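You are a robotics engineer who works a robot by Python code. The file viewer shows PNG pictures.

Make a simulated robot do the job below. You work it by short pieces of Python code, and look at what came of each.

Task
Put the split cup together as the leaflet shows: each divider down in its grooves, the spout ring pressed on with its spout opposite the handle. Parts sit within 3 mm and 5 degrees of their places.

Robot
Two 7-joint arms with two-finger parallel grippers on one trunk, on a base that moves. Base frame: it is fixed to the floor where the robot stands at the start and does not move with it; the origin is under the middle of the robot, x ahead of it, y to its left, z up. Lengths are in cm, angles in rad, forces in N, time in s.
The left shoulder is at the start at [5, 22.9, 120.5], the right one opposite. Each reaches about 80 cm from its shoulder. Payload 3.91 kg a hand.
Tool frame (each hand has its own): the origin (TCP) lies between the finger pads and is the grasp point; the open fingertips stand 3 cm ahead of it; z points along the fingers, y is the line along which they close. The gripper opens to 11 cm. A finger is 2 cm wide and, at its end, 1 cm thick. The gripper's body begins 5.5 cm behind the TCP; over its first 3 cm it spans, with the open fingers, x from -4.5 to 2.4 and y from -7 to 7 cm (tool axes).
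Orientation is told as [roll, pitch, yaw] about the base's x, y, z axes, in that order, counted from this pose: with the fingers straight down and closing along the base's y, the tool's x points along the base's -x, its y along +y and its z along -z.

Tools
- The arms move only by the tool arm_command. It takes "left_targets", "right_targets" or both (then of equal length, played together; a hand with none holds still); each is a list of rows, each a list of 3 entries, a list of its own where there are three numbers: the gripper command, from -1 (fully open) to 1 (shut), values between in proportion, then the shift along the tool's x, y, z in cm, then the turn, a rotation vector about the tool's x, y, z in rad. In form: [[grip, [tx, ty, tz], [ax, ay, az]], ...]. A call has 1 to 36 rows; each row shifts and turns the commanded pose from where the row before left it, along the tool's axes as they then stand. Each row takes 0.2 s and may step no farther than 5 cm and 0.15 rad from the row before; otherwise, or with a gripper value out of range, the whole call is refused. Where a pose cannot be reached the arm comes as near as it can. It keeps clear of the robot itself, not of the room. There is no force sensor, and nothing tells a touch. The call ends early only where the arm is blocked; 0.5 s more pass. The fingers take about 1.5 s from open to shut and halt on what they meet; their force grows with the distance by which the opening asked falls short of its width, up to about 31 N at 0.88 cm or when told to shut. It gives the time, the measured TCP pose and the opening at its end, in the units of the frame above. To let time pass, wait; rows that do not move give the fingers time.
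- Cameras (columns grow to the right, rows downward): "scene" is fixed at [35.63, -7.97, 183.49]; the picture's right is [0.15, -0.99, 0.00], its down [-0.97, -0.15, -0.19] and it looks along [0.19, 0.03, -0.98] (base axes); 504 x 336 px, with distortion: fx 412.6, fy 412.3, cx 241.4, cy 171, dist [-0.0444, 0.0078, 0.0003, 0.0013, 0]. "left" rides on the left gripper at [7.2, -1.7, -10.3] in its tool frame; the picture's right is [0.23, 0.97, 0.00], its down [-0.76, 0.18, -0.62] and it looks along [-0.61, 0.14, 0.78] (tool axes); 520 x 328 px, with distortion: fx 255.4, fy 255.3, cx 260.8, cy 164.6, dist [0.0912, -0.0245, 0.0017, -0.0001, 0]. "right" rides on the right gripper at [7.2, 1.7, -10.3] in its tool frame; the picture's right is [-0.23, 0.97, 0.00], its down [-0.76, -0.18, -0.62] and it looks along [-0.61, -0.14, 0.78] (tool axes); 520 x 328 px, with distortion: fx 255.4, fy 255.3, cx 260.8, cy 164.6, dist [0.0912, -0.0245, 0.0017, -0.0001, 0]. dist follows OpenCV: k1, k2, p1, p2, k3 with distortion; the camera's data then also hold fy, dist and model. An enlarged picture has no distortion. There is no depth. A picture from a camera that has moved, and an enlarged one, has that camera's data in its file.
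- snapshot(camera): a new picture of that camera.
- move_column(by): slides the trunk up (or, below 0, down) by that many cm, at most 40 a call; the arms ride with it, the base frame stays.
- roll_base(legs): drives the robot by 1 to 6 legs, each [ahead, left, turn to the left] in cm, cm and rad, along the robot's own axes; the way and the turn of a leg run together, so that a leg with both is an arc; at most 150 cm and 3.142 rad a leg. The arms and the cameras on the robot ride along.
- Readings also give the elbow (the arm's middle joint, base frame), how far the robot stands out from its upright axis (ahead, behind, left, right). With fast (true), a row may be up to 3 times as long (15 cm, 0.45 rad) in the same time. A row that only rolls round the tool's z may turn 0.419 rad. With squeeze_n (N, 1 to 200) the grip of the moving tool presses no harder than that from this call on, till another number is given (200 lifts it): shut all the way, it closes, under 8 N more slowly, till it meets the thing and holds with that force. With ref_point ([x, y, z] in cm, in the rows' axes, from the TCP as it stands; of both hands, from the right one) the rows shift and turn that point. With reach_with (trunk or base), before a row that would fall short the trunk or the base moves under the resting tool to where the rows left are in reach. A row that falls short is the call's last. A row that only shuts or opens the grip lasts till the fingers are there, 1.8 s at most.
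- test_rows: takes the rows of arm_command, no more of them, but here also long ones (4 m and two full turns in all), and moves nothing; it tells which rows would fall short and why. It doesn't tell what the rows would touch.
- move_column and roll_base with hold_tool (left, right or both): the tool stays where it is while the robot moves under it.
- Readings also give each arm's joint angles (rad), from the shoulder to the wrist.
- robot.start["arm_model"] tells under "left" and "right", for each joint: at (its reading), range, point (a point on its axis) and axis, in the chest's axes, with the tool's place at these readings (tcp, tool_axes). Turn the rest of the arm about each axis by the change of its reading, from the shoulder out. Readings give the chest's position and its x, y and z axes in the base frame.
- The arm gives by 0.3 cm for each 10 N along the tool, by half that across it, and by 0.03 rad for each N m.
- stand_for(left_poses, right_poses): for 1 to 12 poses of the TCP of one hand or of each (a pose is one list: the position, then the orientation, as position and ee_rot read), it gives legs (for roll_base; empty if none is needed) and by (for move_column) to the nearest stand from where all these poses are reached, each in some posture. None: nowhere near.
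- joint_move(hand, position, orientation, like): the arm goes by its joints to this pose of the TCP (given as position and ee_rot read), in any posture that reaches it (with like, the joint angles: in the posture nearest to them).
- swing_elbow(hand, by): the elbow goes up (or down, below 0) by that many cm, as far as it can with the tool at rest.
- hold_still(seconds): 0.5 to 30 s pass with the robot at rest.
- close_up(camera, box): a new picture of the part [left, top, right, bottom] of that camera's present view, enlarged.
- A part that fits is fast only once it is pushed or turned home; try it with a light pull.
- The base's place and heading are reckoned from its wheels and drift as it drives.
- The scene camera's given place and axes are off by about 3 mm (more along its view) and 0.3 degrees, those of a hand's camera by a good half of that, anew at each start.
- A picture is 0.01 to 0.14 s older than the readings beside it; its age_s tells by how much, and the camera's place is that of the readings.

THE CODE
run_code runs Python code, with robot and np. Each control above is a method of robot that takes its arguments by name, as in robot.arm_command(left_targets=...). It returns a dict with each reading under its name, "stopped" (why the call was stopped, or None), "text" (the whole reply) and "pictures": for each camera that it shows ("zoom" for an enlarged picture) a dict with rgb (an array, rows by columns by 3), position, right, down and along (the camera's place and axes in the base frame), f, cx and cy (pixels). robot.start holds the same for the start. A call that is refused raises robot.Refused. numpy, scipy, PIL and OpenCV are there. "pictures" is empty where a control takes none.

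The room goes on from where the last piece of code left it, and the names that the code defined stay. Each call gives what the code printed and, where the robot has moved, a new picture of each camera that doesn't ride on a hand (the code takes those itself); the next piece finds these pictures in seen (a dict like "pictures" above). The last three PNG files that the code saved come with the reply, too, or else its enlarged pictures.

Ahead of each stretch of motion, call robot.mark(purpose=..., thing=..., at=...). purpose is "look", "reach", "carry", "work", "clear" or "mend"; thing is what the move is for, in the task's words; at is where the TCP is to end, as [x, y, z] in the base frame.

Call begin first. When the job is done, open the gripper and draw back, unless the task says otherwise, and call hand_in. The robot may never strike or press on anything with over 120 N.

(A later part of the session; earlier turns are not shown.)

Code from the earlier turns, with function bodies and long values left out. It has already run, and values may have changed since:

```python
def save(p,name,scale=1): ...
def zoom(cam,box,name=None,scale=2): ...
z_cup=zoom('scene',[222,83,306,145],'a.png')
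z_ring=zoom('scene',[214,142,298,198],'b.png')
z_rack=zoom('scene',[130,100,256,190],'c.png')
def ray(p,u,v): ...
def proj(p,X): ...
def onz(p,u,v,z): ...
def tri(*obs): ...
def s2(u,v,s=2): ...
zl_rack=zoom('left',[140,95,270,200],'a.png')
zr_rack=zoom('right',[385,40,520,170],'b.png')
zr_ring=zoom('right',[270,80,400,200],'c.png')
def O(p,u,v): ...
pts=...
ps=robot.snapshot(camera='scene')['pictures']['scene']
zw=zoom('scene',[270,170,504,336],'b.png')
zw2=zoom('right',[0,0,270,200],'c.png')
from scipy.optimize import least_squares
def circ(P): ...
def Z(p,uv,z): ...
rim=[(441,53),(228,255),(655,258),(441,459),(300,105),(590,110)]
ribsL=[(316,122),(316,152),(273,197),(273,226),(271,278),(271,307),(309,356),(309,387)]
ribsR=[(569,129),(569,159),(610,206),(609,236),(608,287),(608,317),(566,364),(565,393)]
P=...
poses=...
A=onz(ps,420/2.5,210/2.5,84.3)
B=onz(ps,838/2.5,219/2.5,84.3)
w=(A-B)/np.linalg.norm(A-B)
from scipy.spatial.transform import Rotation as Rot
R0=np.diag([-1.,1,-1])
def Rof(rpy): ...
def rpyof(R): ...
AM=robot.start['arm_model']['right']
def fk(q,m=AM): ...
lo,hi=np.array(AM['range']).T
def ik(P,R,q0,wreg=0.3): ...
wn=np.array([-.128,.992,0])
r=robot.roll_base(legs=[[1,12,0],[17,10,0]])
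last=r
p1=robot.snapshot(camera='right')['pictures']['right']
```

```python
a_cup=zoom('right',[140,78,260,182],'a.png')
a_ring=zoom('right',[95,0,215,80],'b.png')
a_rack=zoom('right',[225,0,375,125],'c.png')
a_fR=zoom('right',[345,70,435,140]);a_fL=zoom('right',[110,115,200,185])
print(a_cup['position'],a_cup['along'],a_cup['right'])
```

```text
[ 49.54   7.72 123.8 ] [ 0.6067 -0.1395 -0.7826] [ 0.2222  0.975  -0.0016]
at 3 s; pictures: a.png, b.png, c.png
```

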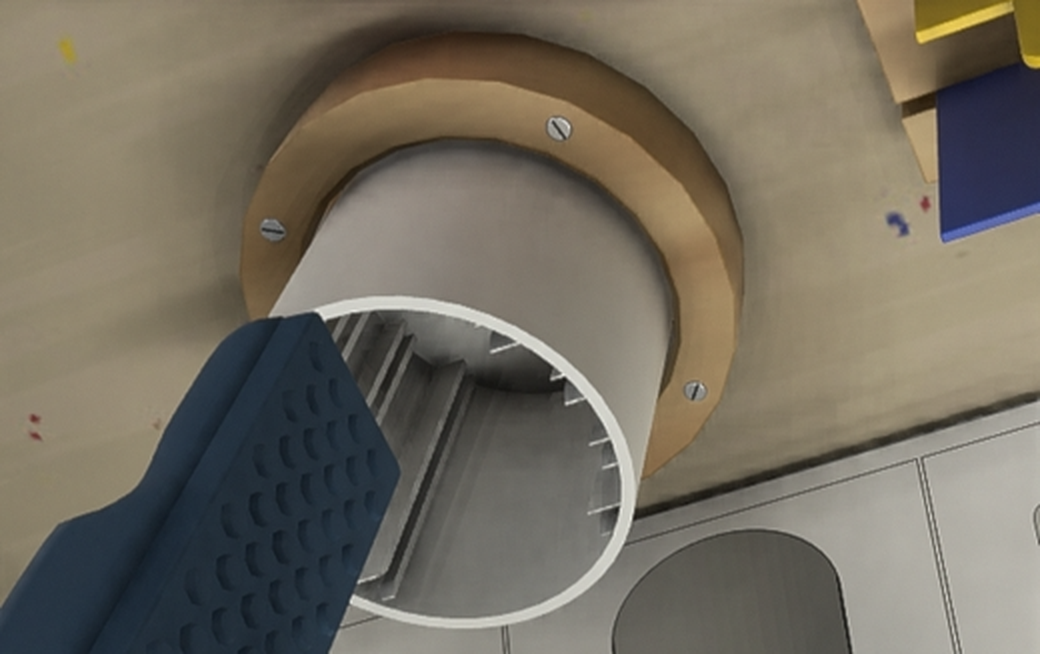

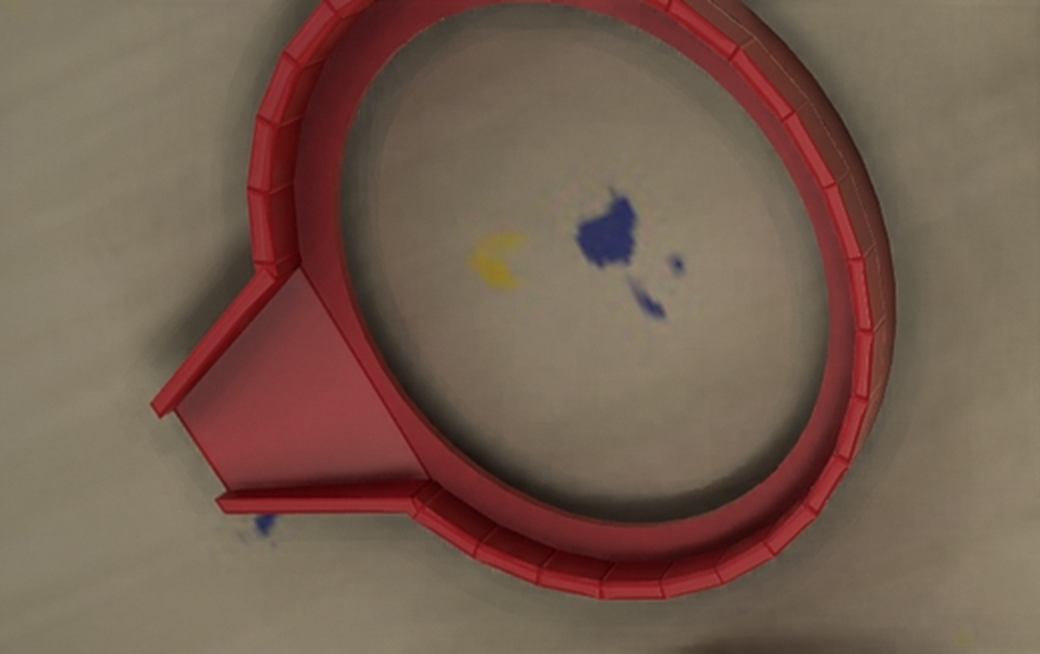

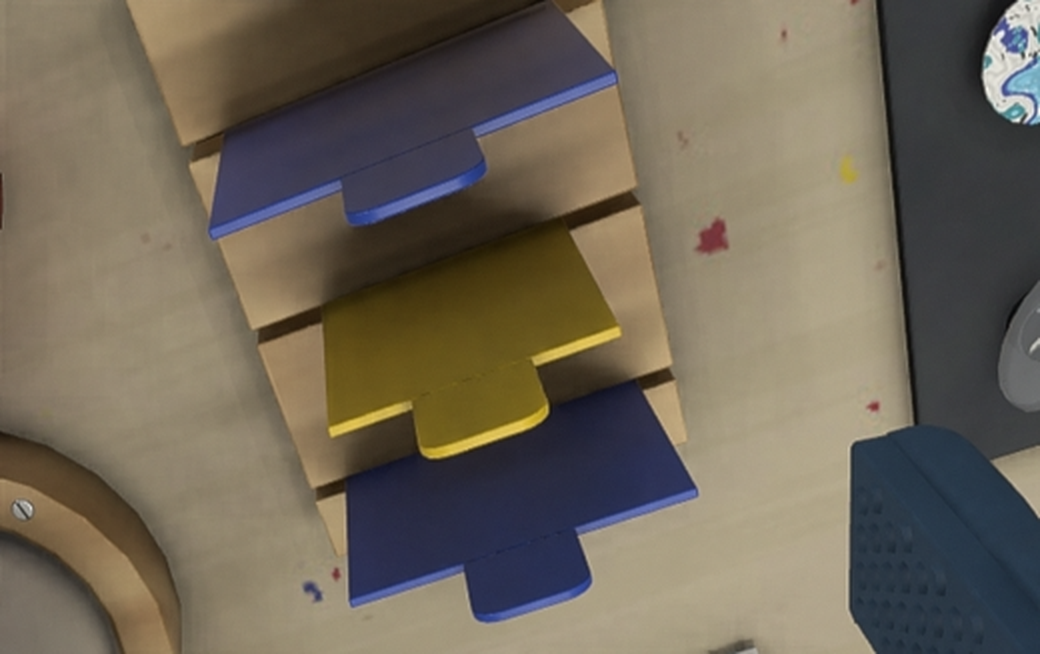

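```python
VIEW={}   # id(pic)->(cam,epoch,poseid)
def reg(p,cam,epoch,pose): VIEW[id(p)]=(cam,epoch,pose)
for p in (z_rack,z_ring,z_cup): reg(p,'scene',0,None)
reg(zl_rack,'left',0,'L0')
for p in (zr_rack,zr_ring): reg(p,'right',0,'R0')
for p in (a_cup,a_ring,a_rack): reg(p,'right',1,'R1')
OBS={k:list(v) for k,v in pts.items() if not k.startswith('spout') and not k.startswith('rack top')}
def add(k,*o): OBS.setdefault(k,[]).extend(o)
add('red spot2',O(a_rack,712,237))
add('blue spot ring',O(a_ring,609,235))
add('screwL',O(a_cup,559,128)); add('screwR',O(a_cup,272,230))
add('B1 shoulder L',O(a_rack,615,76));add('B1 shoulder R',O(a_rack,211,236))
add('Y2 shoulder L',O(a_rack,620,331));add('Y2 shoulder R',O(a_rack,330,432))
add('B1 tab top',O(a_rack,417,200))
add('B2 shoulder L',O(a_rack,697,491),O(z_rack,313,84));add('B2 shoulder R',O(a_rack,350,603),O(z_rack,573,91))
add('B2 tab top',O(a_rack,533,607),O(z_rack,433,59));add('Y2 tab top',O(a_rack,484,437),O(z_rack,425,182))
add('red3',O(a_rack,873,406),O(z_rack,183,60),O(zl_rack,794,552))
add('red4',O(a_rack,336,574),O(z_rack,653,80),O(a_cup,925,204))
add('yel1',O(a_ring,494,264),O(z_ring,478,378),O(zr_ring,476,210))
add('yel2',O(a_cup,67,51),O(z_ring,870,163),O(zr_ring,270,399))
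add('blue small',O(a_ring,677,264),O(z_ring,342,325),O(zr_ring,570,210))
add('spout floor far',O(a_ring,431,480),O(z_ring,609,254));add('spout floor near',O(a_ring,301,265),O(z_ring,606,415))
for i,(uv) in enumerate([(601,535),(588,513),(600,467),(589,444),(565,404),(551,379),(490,352),(474,326)]): add('ribL%d'%i,O(a_cup,*uv),O(z_cup,*ribsL[i]))
def camR(p): return np.c_[p['right'],p['down'],p['along']]
def corr(p,par):
    cam,ep,pose=VIEW[id(p)];R=camR(p);o=np.array(p['position'],float)
    m=par[cam];o=o+R@m[:3];R=R@Rot.from_rotvec(m[3:]).as_matrix()
    if pose is not None and pose in par:
        e=par[pose];Re=Rot.from_rotvec(e[3:]).as_matrix();o=o+e[:3];R=Re@R
    if ep==0:
        b=par['base'];Rb=Rot.from_rotvec(b[3:]).as_matrix();c=np.array([60,0,90.]);o=Rb@(o-c)+c+b[:3];R=Rb@R
    q=dict(p);q.update(position=o,right=R[:,0],down=R[:,1],along=R[:,2]);return q
EXTRA=[]
def BA(verbose=True):
    poses=sorted({v[2] for v in VIEW.values() if v[2]})
    names=['scene','left','right','base']+poses
    sig={'scene':[.3,.3,.5,.005,.005,.005],'left':[.17]*3+[.003]*3,'right':[.17]*3+[.003]*3,'base':[1,1,.05,.001,.001,.02]}
    for k in poses: sig[k]=[.04]*3+[.0015]*3
    keys=[k for k in OBS if len(OBS[k])>1]
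    X0=np.array([tri(*OBS[k])[0] for k in keys])
    S=np.concatenate([sig[n] for n in names]);n=len(S)
    def un(x): return {nm:x[6*i:6*i+6]*S[6*i:6*i+6] for i,nm in enumerate(names)},dict(zip(keys,x[n:].reshape(-1,3)))
    def f(x):
        par,X=un(x);cache={};res=[x[:n]]
        for k in keys:
            for p,u,v in OBS[k]:
                if id(p) not in cache: cache[id(p)]=corr(p,par)
                res.append((proj(cache[id(p)],X[k])[0]-[u,v])/0.8)
        tz=[X[k][2] for k in keys if ('spot' in k or k[:3] in('red','yel') or k=='blue small')]
        res.append((np.array(tz)-np.mean(tz))/.03)
        for e in EXTRA: res.append(e(par,X))
        return np.concatenate(res)
    s=least_squares(f,np.r_[np.zeros(n),X0.ravel()],loss='soft_l1',f_scale=2)
    par,X=un(s.x)
    if verbose:
        for nm in names: print(nm,par[nm][:3].round(2),par[nm][3:].round(4))
        for k in keys: print(k,X[k].round(2),[round(float(np.linalg.norm(proj(corr(p,par),X[k])[0]-[u,v])),1) for p,u,v in OBS[k]])
    return par,X
par,X=BA()
```

```text
scene [-0.13  0.13 -0.03] [-0.0031  0.0017  0.0021]
left [0.03 0.   0.12] [-0.0006  0.0015  0.0003]
right [-0.08  0.06 -0.08] [0.0012 0.0012 0.0002]
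base [-0.05 -0.19 -0.01] [-0.0002 -0.0002 -0.0009]
L0 [ 0.  0. -0.] [ 0.0004 -0.0001  0.0002]
R0 [-0. -0.  0.] [-0.0005 -0.0001  0.0001]
R1 [0. 0. 0.] [0.0008 0.0004 0.    ]
rack screw [49.15 11.31 87.83] [0.5, 0.2, 0.2]
red spot [56.21 19.27 84.96] [0.5, 0.2, 0.4]
red spot2 [61.28 15.78 84.97] [0.2, 0.4, 0.1]
blue spot ring [54.16 -6.36 84.96] [0.4, 0.8, 0.2]
blue spot spout [ 57.05 -14.31  84.96] [0.1, 0.1]
blue spot handle [ 67.85 -14.37  84.96] [0.2, 0.3]
screwL [63.32 -3.69 87.91] [0.1, 0.1, 0.5, 0.3]
screwR [ 64.24 -11.44  88.  ] [0.1, 0.1, 0.2]
Y1 shoulder L [50.63 10.62 95.21] [0.4, 0.1, 0.2]
Y1 shoulder R [51.4   4.45 95.21] [0.6, 0.5, 0.1]
B1 shoulder L [55.01 12.05 95.17] [0.3, 0.8, 0.5, 0.1]
B1 shoulder R [56.01  4.13 95.14] [0.4, 0.5, 0.2]
Y2 shoulder L [59.61 11.75 95.13] [0.4, 0.6, 0.2, 0.2]
Y2 shoulder R [60.37  5.55 95.14] [0.7, 0.2, 0.5]
Y1 tab top [51.18  7.5  97.89] [0.8, 1.4, 0.5]
B1 tab top [55.62  8.1  97.93] [1.0, 0.5, 0.7, 0.3]
B2 shoulder L [63.56 13.14 94.82] [0.0, 0.1]
B2 shoulder R [64.42  5.15 95.08] [0.4, 0.5]
B2 tab top [63.95  9.08 97.78] [0.4, 0.6]
Y2 tab top [60.17  8.64 97.62] [0.1, 0.1]
red3 [66.87 20.04 84.96] [0.3, 0.0, 0.5]
red4 [68.59  4.04 84.96] [0.2, 0.2, 0.3]
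yel1 [54.13 -8.38 84.97] [0.7, 0.5, 1.0]
yel2 [ 59.84 -15.75  84.97] [0.4, 0.5, 0.3]
blue small [54.81 -5.45 84.96] [0.3, 0.4, 0.3]
spout floor far [ 56.89 -10.65  85.92] [0.1, 0.2]
spout floor near [ 53.39 -11.05  85.97] [1.5, 4.0]
ribL0 [70.25 -4.03 94.76] [0.1, 0.1]
ribL1 [69.6  -4.12 94.72] [0.0, 0.0]
ribL2 [68.41 -3.38 94.82] [0.5, 0.5]
ribL3 [67.83 -3.46 94.7 ] [0.1, 0.1]
ribL4 [66.66 -3.59 94.77] [0.2, 0.2]
ribL5 [66.05 -3.69 94.7 ] [0.0, 0.0]
ribL6 [65.05 -4.65 94.84] [0.1, 0.1]
ribL7 [64.39 -4.74 94.82] [0.3, 0.3]
at 3 s; pictures: none, as the robot has not moved
```

```python
C=lambda p:corr(p,par)
th=np.radians(7.1);U=np.array([np.cos(th),np.sin(th),0]);W=np.array([-np.sin(th),np.cos(th),0])
def uw(P): P=np.array(P);return np.stack([P@U,P@W,P[...,2]],-1).round(2)
print('slots R',uw(Z(C(a_rack),[(187,146),(191,162),(254,329),(258,344),(313,487),(316,499)],87.8)))
print('slots L',uw(Z(C(a_rack),[(637,190),(641,205),(669,367),(672,381)],87.8)))
print('slot Y1 (right cam0)',uw(Z(C(zr_rack),[(441,270),(443,281),(829,150),(826,165)],87.8)))
for k in X:
    if 'shoulder' in k or 'tab' in k or 'rib' in k: print(k,uw(X[k]))
rimA=[(400,296),(520,331),(610,425),(636,505),(600,578),(480,629),(380,613)]
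for z in (94.8,95,95.2,95.4): print(z,circ(Z(C(z_cup),rim,z))[:2],circ(Z(C(a_cup),rimA,z)))
L=Z(C(z_cup),ribsL,94.77);R=Z(C(z_cup),ribsR,94.77)
print(np.c_[uw(L),uw(R)])
print('B1 thick',uw(Z(C(a_rack),[(400,167),(300,196),(302,205)],95.15)), 'tab',uw(Z(C(a_rack),[(342,180),(473,129)],95.15)))
```

```text
slots R [[55.61 -3.68 87.8 ]
 [55.96 -3.73 87.8 ]
 [60.06 -3.74 87.8 ]
 [60.45 -3.78 87.8 ]
 [64.54 -3.76 87.8 ]
 [64.89 -3.8  87.8 ]]
slots L [[60.16  6.09 87.8 ]
 [60.52  6.11 87.8 ]
 [64.61  6.01 87.8 ]
 [65.    6.01 87.8 ]]
slot Y1 (right cam0) [[51.06 -3.84 87.8 ]
 [51.43 -3.79 87.8 ]
 [51.09  6.12 87.8 ]
 [51.51  6.1  87.8 ]]
Y1 shoulder L [51.56  4.28 95.21]
Y1 shoulder R [51.56 -1.94 95.21]
B1 shoulder L [56.08  5.16 95.17]
B1 shoulder R [56.09 -2.82 95.14]
Y2 shoulder L [60.6   4.3  95.13]
Y2 shoulder R [60.59 -1.95 95.14]
Y1 tab top [51.72  1.12 97.89]
B1 tab top [56.19  1.16 97.93]
B2 shoulder L [64.7   5.19 94.82]
B2 shoulder R [64.57 -2.85 95.08]
B2 tab top [64.58  1.11 97.78]
Y2 tab top [60.78  1.13 97.62]
ribL0 [ 69.22 -12.68  94.76]
ribL1 [ 68.56 -12.69  94.72]
ribL2 [ 67.47 -11.81  94.82]
ribL3 [ 66.88 -11.82  94.7 ]
ribL4 [ 65.71 -11.8   94.77]
ribL5 [ 65.08 -11.82  94.7 ]
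ribL6 [ 63.98 -12.65  94.84]
ribL7 [ 63.31 -12.67  94.82]
94.8 (array([67.71, -7.1 ]), np.float64(4.52)) (array([67.8 , -7.16]), np.float64(4.499), array([ 0.05,  0.  , -0.13,  0.07,  0.02,  0.04, -0.06]))
95 (array([67.64, -7.11]), np.float64(4.51)) (array([67.68, -7.06]), np.float64(4.468), array([ 0.05,  0.  , -0.13,  0.07,  0.02,  0.04, -0.06]))
95.2 (array([67.57, -7.11]), np.float64(4.5)) (array([67.55, -6.96]), np.float64(4.437), array([ 0.05,  0.  , -0.13,  0.07,  0.02,  0.04, -0.06]))
95.4 (array([67.49, -7.11]), np.float64(4.49)) (array([67.42, -6.86]), np.float64(4.406), array([ 0.05,  0.  , -0.13,  0.07,  0.02,  0.04, -0.06]))
[[ 69.22 -12.68  94.77  69.2  -18.07  94.77]
 [ 68.54 -12.69  94.77  68.53 -18.08  94.77]
 [ 67.51 -11.8   94.77  67.5  -18.97  94.77]
 [ 66.86 -11.82  94.77  66.83 -18.95  94.77]
 [ 65.7  -11.81  94.77  65.69 -18.94  94.77]
 [ 65.06 -11.82  94.77  65.03 -18.95  94.77]
 [ 64.   -12.65  94.77  63.96 -18.08  94.77]
 [ 63.31 -12.67  94.77  63.32 -18.06  94.77]]
B1 thick [[56.19  1.01 95.15]
 [56.02 -0.94 95.15]
 [56.18 -0.96 95.15]] tab [[ 5.603e+01 -9.000e-02  9.515e+01]
 [ 5.603e+01  2.490e+00  9.515e+01]]
at 3 s; pictures: none, as the robot has not moved
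```

```python
save(a_fR,'a.png',2);save(a_fL,'b.png',2)
```

```text
at 3 s; pictures: a.png, b.png
```

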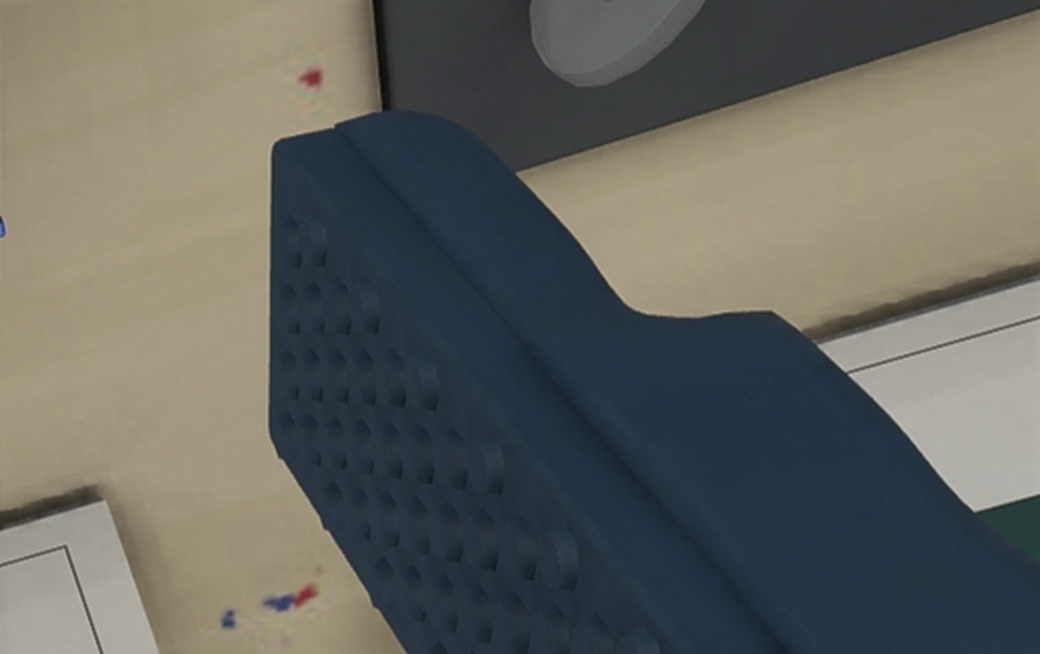

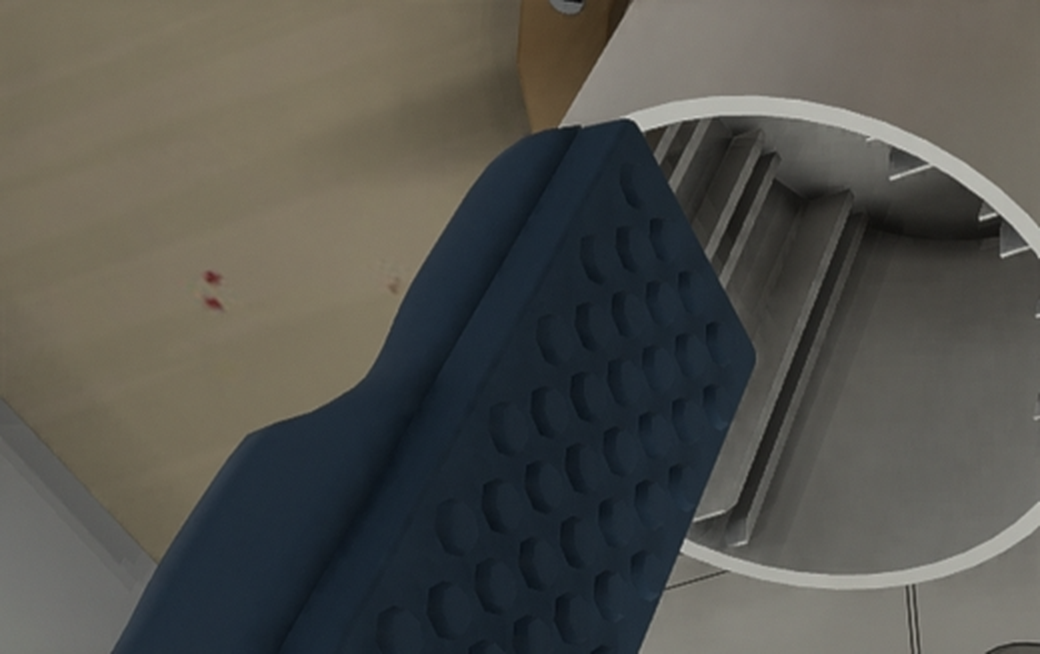

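```python
def pose(r): return np.array(r['right_position'],float),Rof(r['right_ee_rot'])
def intool(p,r,u,v,axis,val):
    P,R=pose(r);o,d=ray(p,*s2(u,v));o=R.T@(o-P);d=R.T@d;return (o+d*(val-o[axis])/d[axis]).round(2)
for uv in [(273,145),(335,126),(400,111),(460,125),(560,225),(635,312),(700,319),(770,311),(880,400),(660,650)]: print(uv,intool(C(a_fR),last,*uv,0,1.0))
print('inner',[intool(C(a_fR),last,*uv,1,5.5) for uv in [(273,145),(270,435),(405,650),(660,650)]])
print('inner',[intool(C(a_fL),last,*uv,1,-5.5) for uv in [(633,120),(756,355),(640,650),(345,640)]])
for uv in [(633,120),(580,126),(520,142),(440,245),(365,380),(247,435)]: print(uv,intool(C(a_fL),last,*uv,0,1.0))
P,R=pose(last);print(R.T@(a_fR['position']-P),R.T@camR(a_fR))
```

```text
Traceback (most recent call last):
  File "code15", line 4, in <module>
    for uv in [(273,145),(335,126),(400,111),(460,125),(560,225),(635,312),(700,319),(770,311),(880,400),(660,650)]: print(uv,intool(C(a_fR),last,*uv,0,1.0))
                                                                                                                                     ~^^^^^^
  File "code13", line 1, in <lambda>
    C=lambda p:corr(p,par)
               ~~~~^^^^^^^
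  File "code12", line 27, in corr
    cam,ep,pose=VIEW[id(p)];R=camR(p);o=np.array(p['position'],float)
                ~~~~^^^^^^^
KeyError: 139661801553280
at 3 s; pictures: none, as the robot has not moved
```

```python
reg(a_fR,'right',1,'R1');reg(a_fL,'right',1,'R1')
for uv in [(273,145),(335,126),(400,111),(460,125),(560,225),(635,312),(700,319),(770,311),(880,400),(660,650)]: print(uv,intool(C(a_fR),last,*uv,0,1.0))
print('inner',[intool(C(a_fR),last,*uv,1,5.5) for uv in [(273,145),(270,435),(405,650),(660,650)]])
print('inner',[intool(C(a_fL),last,*uv,1,-5.5) for uv in [(633,120),(756,355),(640,650),(345,640)]])
for uv in [(633,120),(580,126),(520,142),(440,245),(365,380),(247,435)]: print(uv,intool(C(a_fL),last,*uv,0,1.0))
P,R=pose(last);print(R.T@(a_fR['position']-P),R.T@camR(a_fR))
```

```text
(273, 145) [1.   5.53 2.78]
(335, 126) [1.   5.89 2.85]
(400, 111) [1.   6.24 2.87]
(460, 125) [1.   6.45 2.54]
(560, 225) [1.   6.46 1.18]
(635, 312) [1.   6.42 0.19]
(700, 319) [1.   6.64 0.01]
(770, 311) [ 1.    6.93 -0.04]
(880, 400) [ 1.    6.98 -0.95]
(660, 650) [ 1.    5.47 -2.41]
inner [array([1.04, 5.5 , 2.69]), array([-0.8 ,  5.5 ,  2.69]), array([-0.82,  5.5 ,  0.34]), array([ 0.96,  5.5 , -2.35])]
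inner [array([ 0.96, -5.5 ,  2.78]), array([-0.92, -5.5 ,  2.79]), array([-0.97, -5.5 , -0.1 ]), array([ 0.95, -5.5 , -2.06])]
(633, 120) [ 1.   -5.46  2.7 ]
(580, 126) [ 1.   -5.84  2.77]
(520, 142) [ 1.   -6.24  2.72]
(440, 245) [ 1.   -6.36  1.57]
(365, 380) [ 1.   -6.29  0.19]
(247, 435) [ 1.   -6.86 -0.14]
[  7.21446297   1.62208645 -10.37283277] [[-0.22512035 -0.76402074 -0.60471236]
 [ 0.97432648 -0.17476806 -0.14210321]
 [ 0.00302457 -0.62114828  0.78366928]]
at 3 s; pictures: none, as the robot has not moved
```

```python
from scipy.interpolate import PchipInterpolator
def B(u,w,z): return u*U+w*W+np.array([0,0,z])
YAW=th-np.pi/2
G=lambda op:float(np.clip(1-op/5.5,-1,1))
cmdP,cmdR=pose(last);cmdG=-1.
def mkrows(seq):
    P,R=cmdP.copy(),cmdR.copy();rows=[]
    for g,Pn,Rn in seq:
        rows.append([float(g),(R.T@(Pn-P)).round(4).tolist(),Rot.from_matrix(R.T@Rn).as_rotvec().round(5).tolist()]);P,R=Pn,Rn
    return rows
def show(r):
    P,R=pose(r);print('t',r['t'],'stopped',r['stopped'],'uwz',uw(P),'cmd',uw(cmdP),'rot err',Rot.from_matrix(cmdR.T@R).as_rotvec().round(4),'rpy',r['right_ee_rot'],'open',r['right_opening'],'q',r['right_joint angles'],'elbow',r['right_elbow'],'chest',r['chest position'])
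def play(seq,test=False,**kw):
    global cmdP,cmdR,cmdG,last
    rows=mkrows(seq)
    if test: print(robot.test_rows(right_targets=rows)['text']);return
    r=robot.arm_command(right_targets=rows,**kw);last=r
    cmdG,cmdP,cmdR=seq[-1][0],seq[-1][1].copy(),seq[-1][2].copy();show(r)
    if r['stopped']: print(r['text'])
    return r
def path(keys):
    # keys: (row index, opening, position, rpy); starts from the commanded pose
    e0=rpyof(cmdR);e0[2]+=2*np.pi*np.round((keys[0][3][2]-e0[2])/(2*np.pi))
    ks=[(0,5.5*(1-cmdG),cmdP,e0)]+keys
    t=[k[0] for k in ks];V=np.array([np.r_[k[1],k[2],k[3]] for k in ks]);n=t[-1];T=np.arange(1,n+1)
    pos=PchipInterpolator(t,V[:,1:4])(T)
    lin=np.stack([np.interp(T,t,V[:,j]) for j in (0,4,5,6)],1)
    return [(G(l[0]),p,Rof(l[1:])) for p,l in zip(pos,lin)]
E=[0,0,YAW]
seq=path([(10,2.4,B(55.9,1.16,104),E),(13,2.4,B(55.85,1.16,99.1),E)])
play(seq,test=True)
print(np.abs([np.linalg.norm(r[2]) for r in mkrows(seq)]).max())
```

```text
every row is in reach
0.1449905103791279
at 3 s; pictures: scene
```

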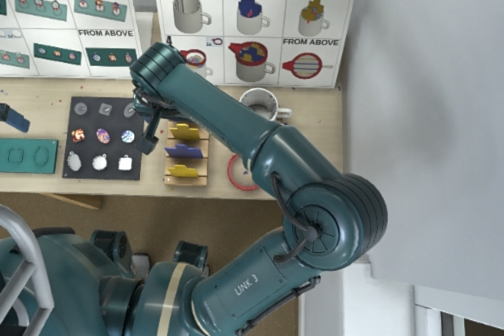

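```python
robot.mark(purpose='reach',thing='first blue divider',at=B(55.85,1.16,99.1).round(1).tolist())
play(path([(10,2.4,B(55.88,1.16,102.5),E)]))
p2=robot.snapshot(camera='right')['pictures']['right'];save(p2,'a.png',2)
```

```text
t 5.7 stopped None uwz [ 55.99   1.26 102.6 ] cmd [ 55.88   1.16 102.5 ] rot err [ 0.     -0.004   0.0041] rpy [0.0, -0.004, -1.451] open 2.43 q [-0.934, 2.569, 0.883, 2.11, -1.225, 1.073, -0.426] elbow [45.4, -16.71, 135.25] chest [18.11, 21.7, 120.4]
at 6 s; pictures: scene, a.png
```

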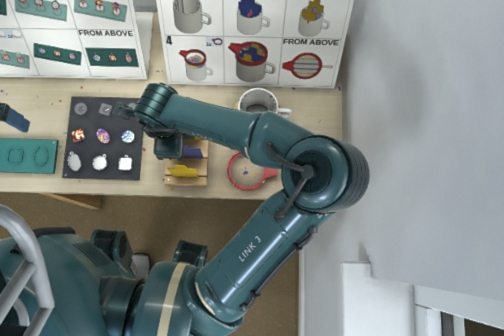

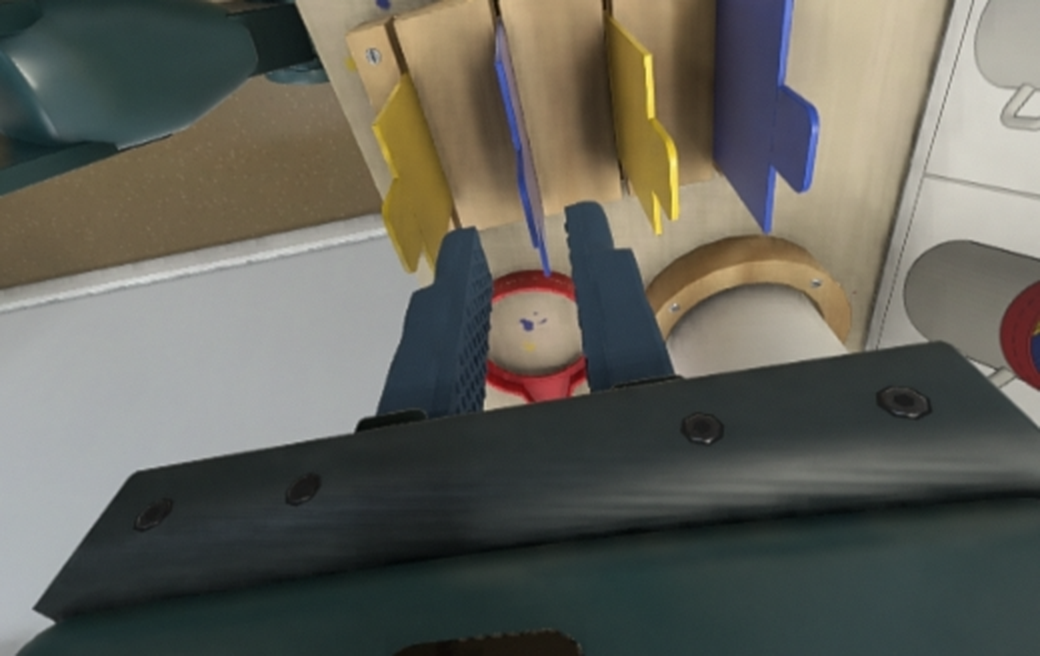

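```python
b1=zoom('right',[165,0,315,145],'a.png');b2=zoom('right',[290,0,430,165],'b.png');b3=zoom('right',[225,125,315,205],'c.png')
for p in (b1,b2,b3): reg(p,'right',1,'R2')
for nm,p in (('b1',b1),('b2',b2),('b3',b3)):
    print(nm,{k:(proj(C(p),X[k])[0]*2+.5).round().tolist() for k in X if (abs(proj(C(p),X[k])[0]-[260,164])<[260,164]).all()})
```

```text
b1 {'rack screw': [274.0, 120.0], 'Y1 shoulder L': [273.0, 271.0], 'Y1 shoulder R': [415.0, 623.0], 'B1 shoulder L': [559.0, 126.0], 'B1 shoulder R': [677.0, 613.0], 'Y2 shoulder L': [901.0, 109.0], 'Y2 shoulder R': [932.0, 517.0], 'Y1 tab top': [331.0, 548.0], 'B1 tab top': [635.0, 481.0], 'Y2 tab top': [969.0, 401.0]}
b2 {'blue spot ring': [140.0, 640.0], 'screwL': [438.0, 605.0], 'B1 shoulder L': [79.0, 110.0], 'B1 shoulder R': [182.0, 537.0], 'Y2 shoulder L': [379.0, 95.0], 'Y2 shoulder R': [406.0, 453.0], 'B1 tab top': [145.0, 422.0], 'B2 shoulder R': [620.0, 450.0], 'B2 tab top': [704.0, 300.0], 'Y2 tab top': [438.0, 351.0], 'red4': [633.0, 293.0], 'blue small': [156.0, 618.0]}
b3 {'blue spot ring': [469.0, 298.0], 'blue spot spout': [660.0, 609.0], 'Y1 shoulder R': [94.0, 109.0], 'B1 shoulder R': [555.0, 91.0], 'yel1': [479.0, 389.0], 'yel2': [806.0, 650.0], 'blue small': [502.0, 253.0], 'spout floor far': [646.0, 507.0], 'spout floor near': [453.0, 540.0]}
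at 6 s; pictures: a.png, b.png, c.png
```

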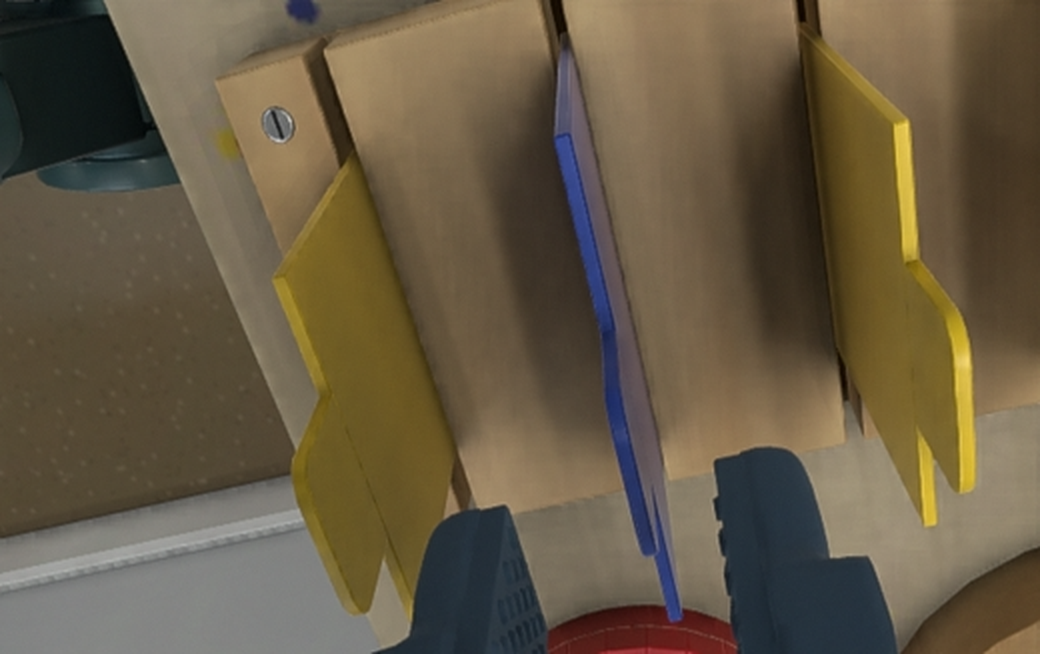

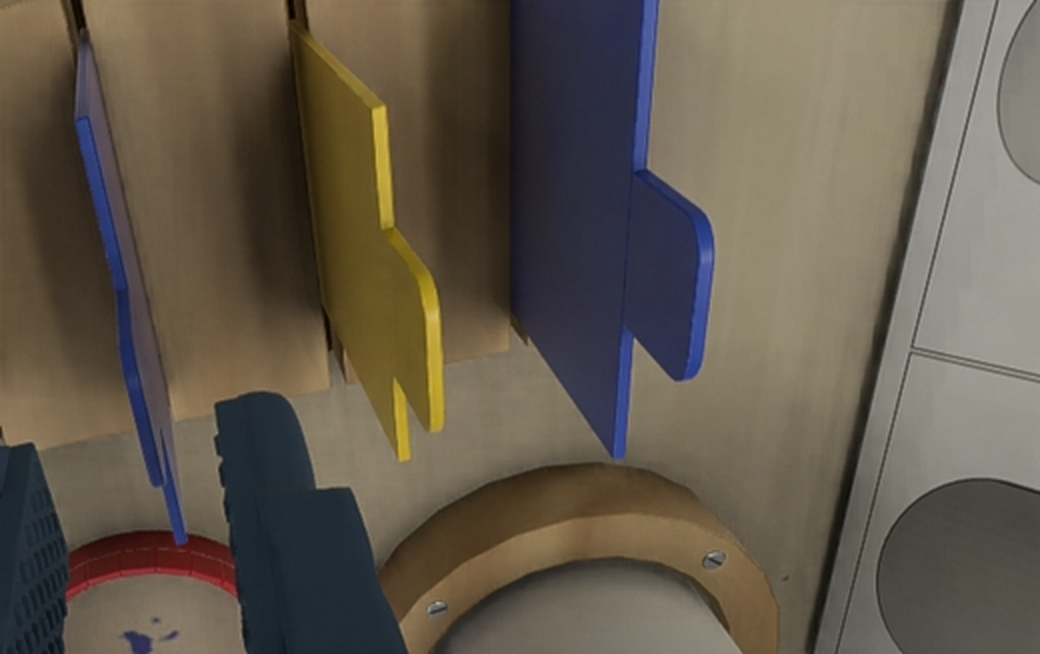

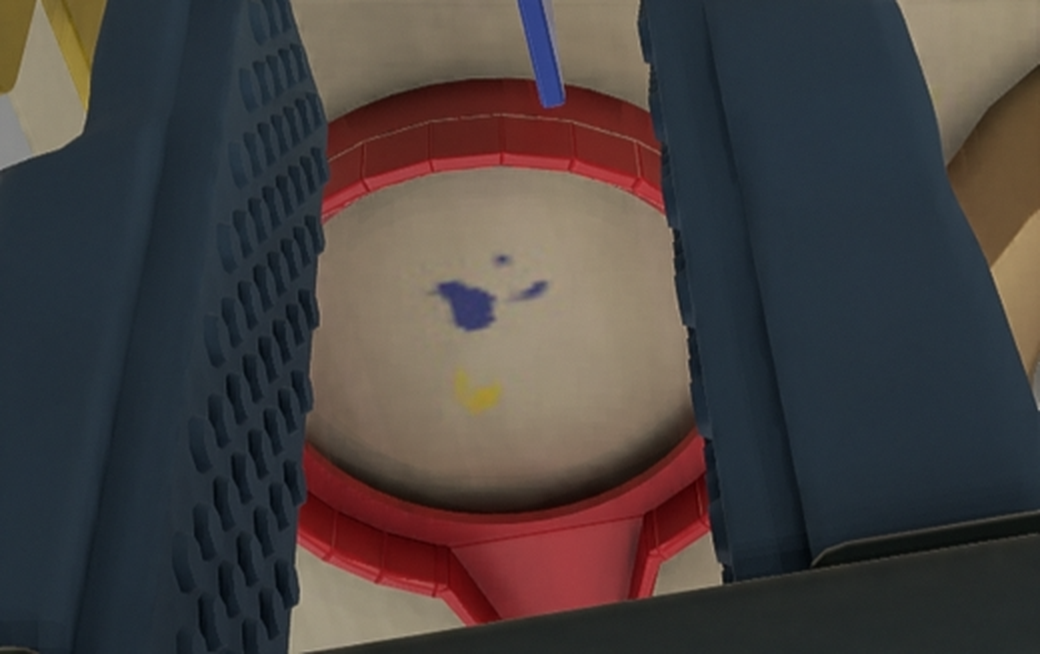

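```python
add('rack screw',O(b1,278,125));add('Y1 shoulder L',O(b1,280,277));add('B1 shoulder L',O(b1,562,135));add('B1 shoulder R',O(b1,676,619),O(b3,554,105))
add('Y2 shoulder L',O(b1,901,121));add('Y2 shoulder R',O(b1,930,525));add('B2 shoulder R',O(b2,619,458));add('screwL',O(b2,436,609))
add('screw3',O(b2,714,560),O(a_cup,695,391));add('blue spot ring',O(b3,468,305));add('blue small',O(b3,502,259));add('yel1',O(b3,479,394))
add('spout floor far',O(b3,642,518));OBS['spout floor near']=[O(a_ring,301,265),O(b3,452,547)]
par,X=BA()
for k in X:
    if 'shoulder' in k or 'tab' in k or 'rib' in k or 'screw' in k: print(k,uw(X[k]))
print('slots',uw(Z(C(b1),[(542,0),(560,0),(796,0),(818,0),(324,52),(304,58),(843,440),(864,436)],87.85)))
print('tool now',uw(pose(last)[0]))
```

```text
scene [-0.12  0.13 -0.01] [-0.0038  0.0022  0.002 ]
left [ 0.03 -0.03  0.08] [-0.0001  0.0009  0.0006]
right [-0.15  0.03 -0.1 ] [ 0.0017  0.001  -0.0001]
base [-0.05 -0.21 -0.02] [-0.0002 -0.0002 -0.0013]
L0 [ 0.  0. -0.] [0.0003 0.     0.    ]
R0 [ 0.   -0.   -0.01] [-0.0005 -0.0001  0.0002]
R1 [-0.   -0.    0.01] [ 0.0007  0.0005 -0.0008]
R2 [0. 0. 0.] [ 0.     -0.      0.0007]
rack screw [49.11 11.25 87.76] [0.5, 0.4, 0.2, 0.2]
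red spot [56.15 19.18 84.94] [0.5, 0.1, 0.5]
red spot2 [61.22 15.69 84.95] [0.2, 0.5, 0.1]
blue spot ring [54.08 -6.45 84.94] [0.5, 0.7, 0.2, 0.2]
blue spot spout [ 56.98 -14.39  84.95] [0.1, 0.2]
blue spot handle [ 67.78 -14.45  84.94] [0.2, 0.4]
screwL [63.24 -3.78 87.89] [0.2, 0.1, 0.5, 0.3, 0.5]
screwR [ 64.15 -11.52  87.99] [0.2, 0.2, 0.2]
Y1 shoulder L [50.61 10.56 95.14] [0.5, 0.2, 0.6, 0.3]
Y1 shoulder R [51.35  4.37 95.17] [0.6, 0.5, 0.1]
B1 shoulder L [54.96 11.98 95.12] [0.3, 0.7, 0.6, 0.3, 0.1]
B1 shoulder R [55.93  4.05 95.17] [0.3, 0.6, 0.4, 0.7, 0.4]
Y2 shoulder L [59.55 11.66 95.11] [0.4, 0.8, 0.1, 0.1, 0.1]
Y2 shoulder R [60.29  5.47 95.15] [0.9, 0.1, 0.4, 0.2]
Y1 tab top [51.13  7.43 97.85] [0.9, 1.4, 0.5]
B1 tab top [55.56  8.02 97.89] [1.0, 0.5, 0.7, 0.4]
B2 shoulder L [63.5  13.06 94.8 ] [0.1, 0.1]
B2 shoulder R [64.35  5.06 95.12] [0.6, 0.4, 0.2]
B2 tab top [63.88  8.99 97.76] [0.5, 0.6]
Y2 tab top [60.12  8.55 97.6 ] [0.1, 0.1]
red3 [66.8  19.95 84.94] [0.3, 0.1, 0.5]
red4 [68.51  3.95 84.95] [0.2, 0.2, 0.3]
yel1 [54.06 -8.46 84.95] [0.9, 0.4, 0.9, 0.4]
yel2 [ 59.75 -15.84  84.95] [0.5, 0.4, 0.3]
blue small [54.74 -5.54 84.94] [0.1, 0.3, 0.3, 0.1]
spout floor far [ 56.78 -10.7   86.04] [0.8, 0.6, 0.8]
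spout floor near [ 53.28 -11.13  85.97] [0.6, 0.7]
ribL0 [70.17 -4.11 94.76] [0.2, 0.2]
ribL1 [69.52 -4.21 94.73] [0.0, 0.0]
ribL2 [68.33 -3.47 94.82] [0.6, 0.6]
ribL3 [67.75 -3.55 94.7 ] [0.2, 0.2]
ribL4 [66.59 -3.68 94.77] [0.1, 0.1]
ribL5 [65.97 -3.77 94.7 ] [0.0, 0.0]
ribL6 [64.97 -4.73 94.84] [0.0, 0.0]
ribL7 [64.31 -4.83 94.82] [0.2, 0.2]
screw3 [71.03 -2.85 87.87] [0.1, 0.1]
rack screw [50.12  5.1  87.76]
screwL [ 62.29 -11.57  87.89]
screwR [ 62.24 -19.37  87.99]
Y1 shoulder L [51.52  4.22 95.14]
Y1 shoulder R [51.49 -2.01 95.17]
B1 shoulder L [56.02  5.09 95.12]
B1 shoulder R [56.   -2.89 95.17]
Y2 shoulder L [60.53  4.21 95.11]
Y2 shoulder R [60.5  -2.03 95.15]
Y1 tab top [51.66  1.05 97.85]
B1 tab top [56.13  1.09 97.89]
B2 shoulder L [64.63  5.11 94.8 ]
B2 shoulder R [64.48 -2.93 95.12]
B2 tab top [64.5   1.03 97.76]
Y2 tab top [60.71  1.06 97.6 ]
ribL0 [ 69.12 -12.75  94.76]
ribL1 [ 68.47 -12.77  94.73]
ribL2 [ 67.38 -11.89  94.82]
ribL3 [ 66.79 -11.9   94.7 ]
ribL4 [ 65.62 -11.88  94.77]
ribL5 [ 65.  -11.9  94.7]
ribL6 [ 63.89 -12.72  94.84]
ribL7 [ 63.22 -12.74  94.82]
screw3 [ 70.13 -11.61  87.87]
slots [[55.6   5.93 87.85]
 [55.92  5.85 87.85]
 [60.05  4.88 87.85]
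 [60.44  4.79 87.85]
 [51.47  6.06 87.85]
 [51.07  6.05 87.85]
 [59.93 -3.74 87.85]
 [60.4  -3.75 87.85]]
tool now [ 55.99   1.26 102.6 ]
at 6 s; pictures: none, as the robot has not moved
```

```python
def sync():
    # take the measured pose as the commanded one (rows are relative)
    global cmdP,cmdR
    cmdP,cmdR=pose(last)
sync()
play(path([(4,2.4,B(55.8,1.09,99.1),E)]))
play([(1.0,cmdP,cmdR)])
p3=robot.snapshot(camera='right')['pictures']['right'];save(p3,'a.png',2)
```

```text
t 6.9 stopped None uwz [55.64  0.88 98.98] cmd [55.8   1.09 99.1 ] rot err [ 0.003   0.007  -0.0009] rpy [-0.003, 0.007, -1.446] open 2.43 q [-1.021, 2.562, 0.86, 2.122, -1.335, 1.023, -0.382] elbow [47.05, -16.97, 133.07] chest [18.09, 21.69, 120.36]
t 7.6 stopped None uwz [55.69  0.95 99.01] cmd [55.8   1.09 99.1 ] rot err [ 0.      0.006  -0.0029] rpy [0.0, 0.006, -1.444] open 0.1 q [-1.021, 2.562, 0.86, 2.121, -1.337, 1.023, -0.386] elbow [47.0, -16.69, 133.27] chest [18.11, 21.69, 120.36]
at 8 s; pictures: scene, a.png
```

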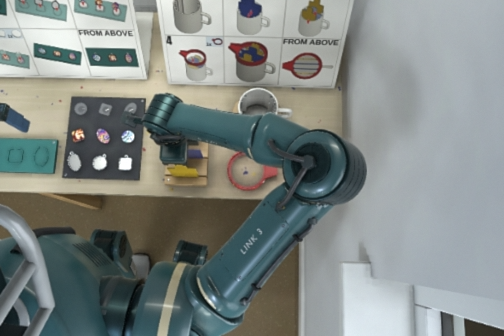

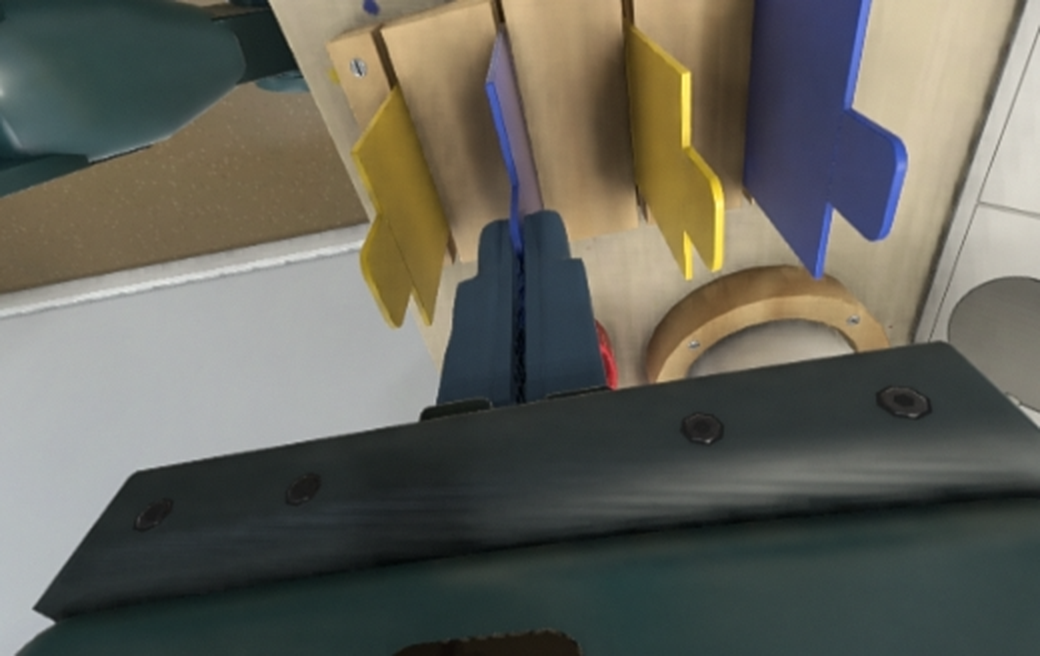

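```python
cmdP=cmdP-B(.11,.1,.1);cmdR=cmdR@Rot.from_rotvec([0,.004,-.0041]).as_matrix()
SL={'Yn':63.56,'Bn':65.30,'Bf':67.10,'Yf':68.80};WC=-15.46
robot.mark(purpose='carry',thing='first blue divider',at=B(SL['Bn'],WC,99.2).round(1).tolist())
seq=path([(1,0,B(55.72,.99,99.6),E),(3,0,B(55.72,.99,103.5),E),(6,0,B(56.8,-4.5,109.6),E),(9,0,B(62.5,-13,110.6),E),(12,0,B(SL['Bn'],WC,110.2),E)])
play(seq)
p4=robot.snapshot(camera='right')['pictures']['right'];save(p4,'a.png',2)
c1=zoom('right',[205,0,335,120],'b.png');reg(c1,'right',1,'R4')
```

```text
t 10.5 stopped None uwz [ 65.14 -15.59 110.28] cmd [ 65.3  -15.46 110.2 ] rot err [0.004  0.001  0.0041] rpy [-0.004, 0.001, -1.451] open 0.1 q [-0.895, 2.304, 0.888, 1.642, -1.145, 1.412, -1.072] elbow [41.1, -23.16, 133.05] chest [18.09, 21.67, 120.61]
at 11 s; pictures: scene, a.png, b.png
```

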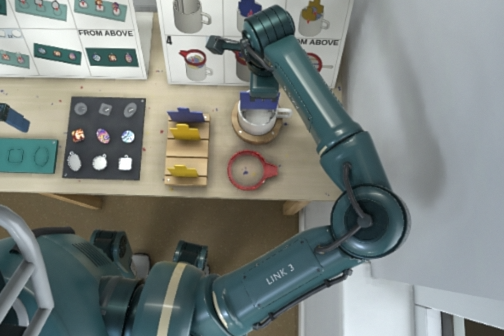

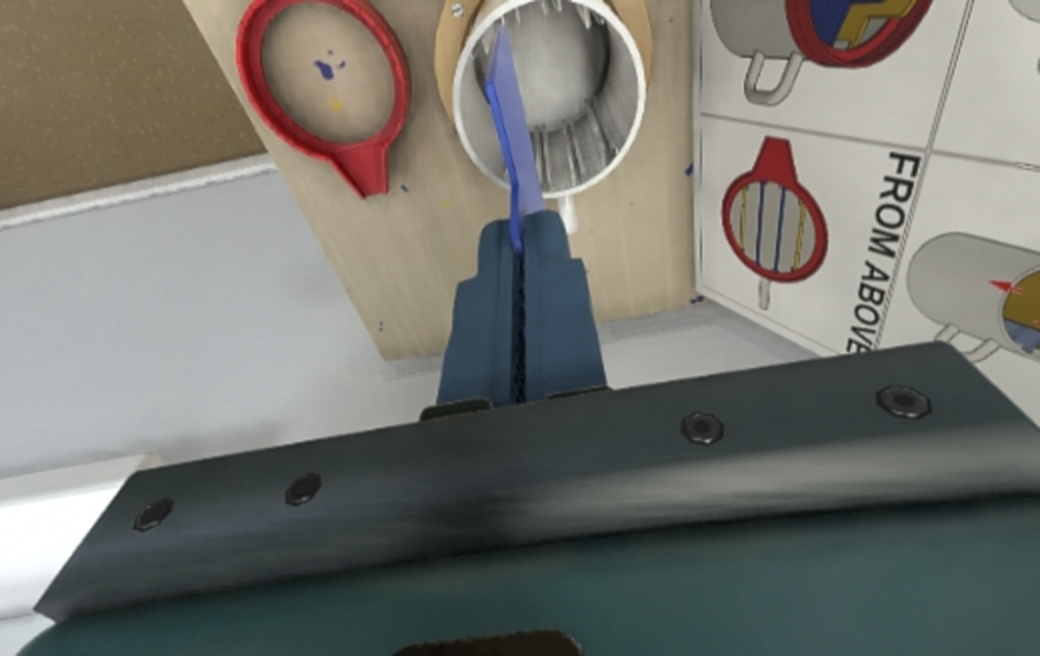

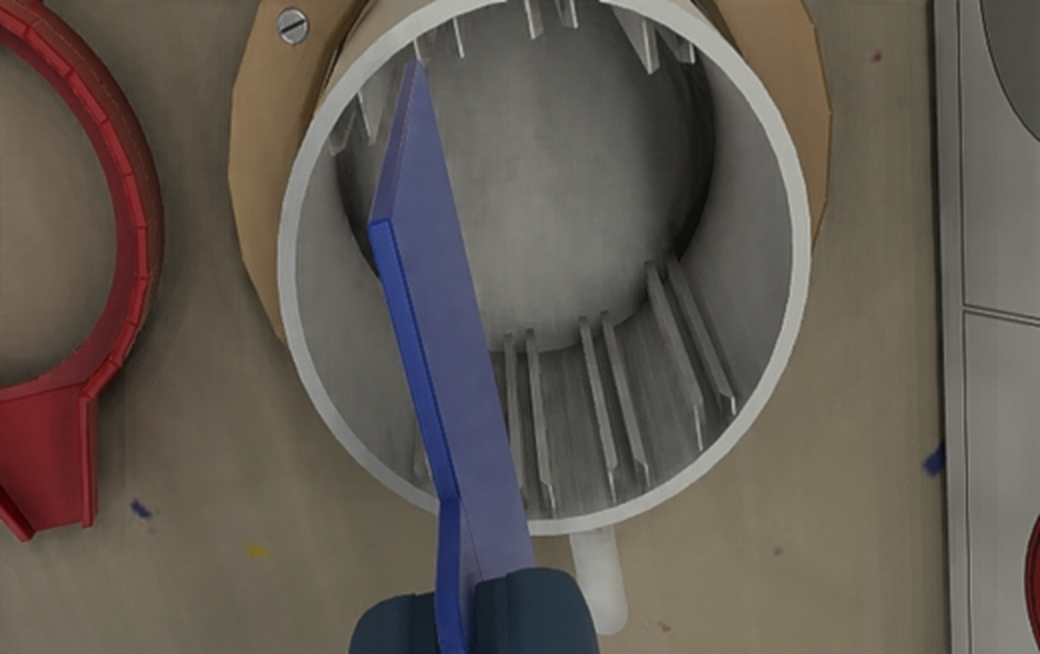

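```python
c2=zoom('scene',[222,83,306,139],'a.png');reg(c2,'scene',0,None)
c3=zoom('right',[222,0,308,54],'b.png');reg(c3,'right',1,'R4')
c4=zoom('right',[230,58,316,112],'c.png');reg(c4,'right',1,'R4')
r4=last
```

```text
at 11 s; pictures: a.png, b.png, c.png
```

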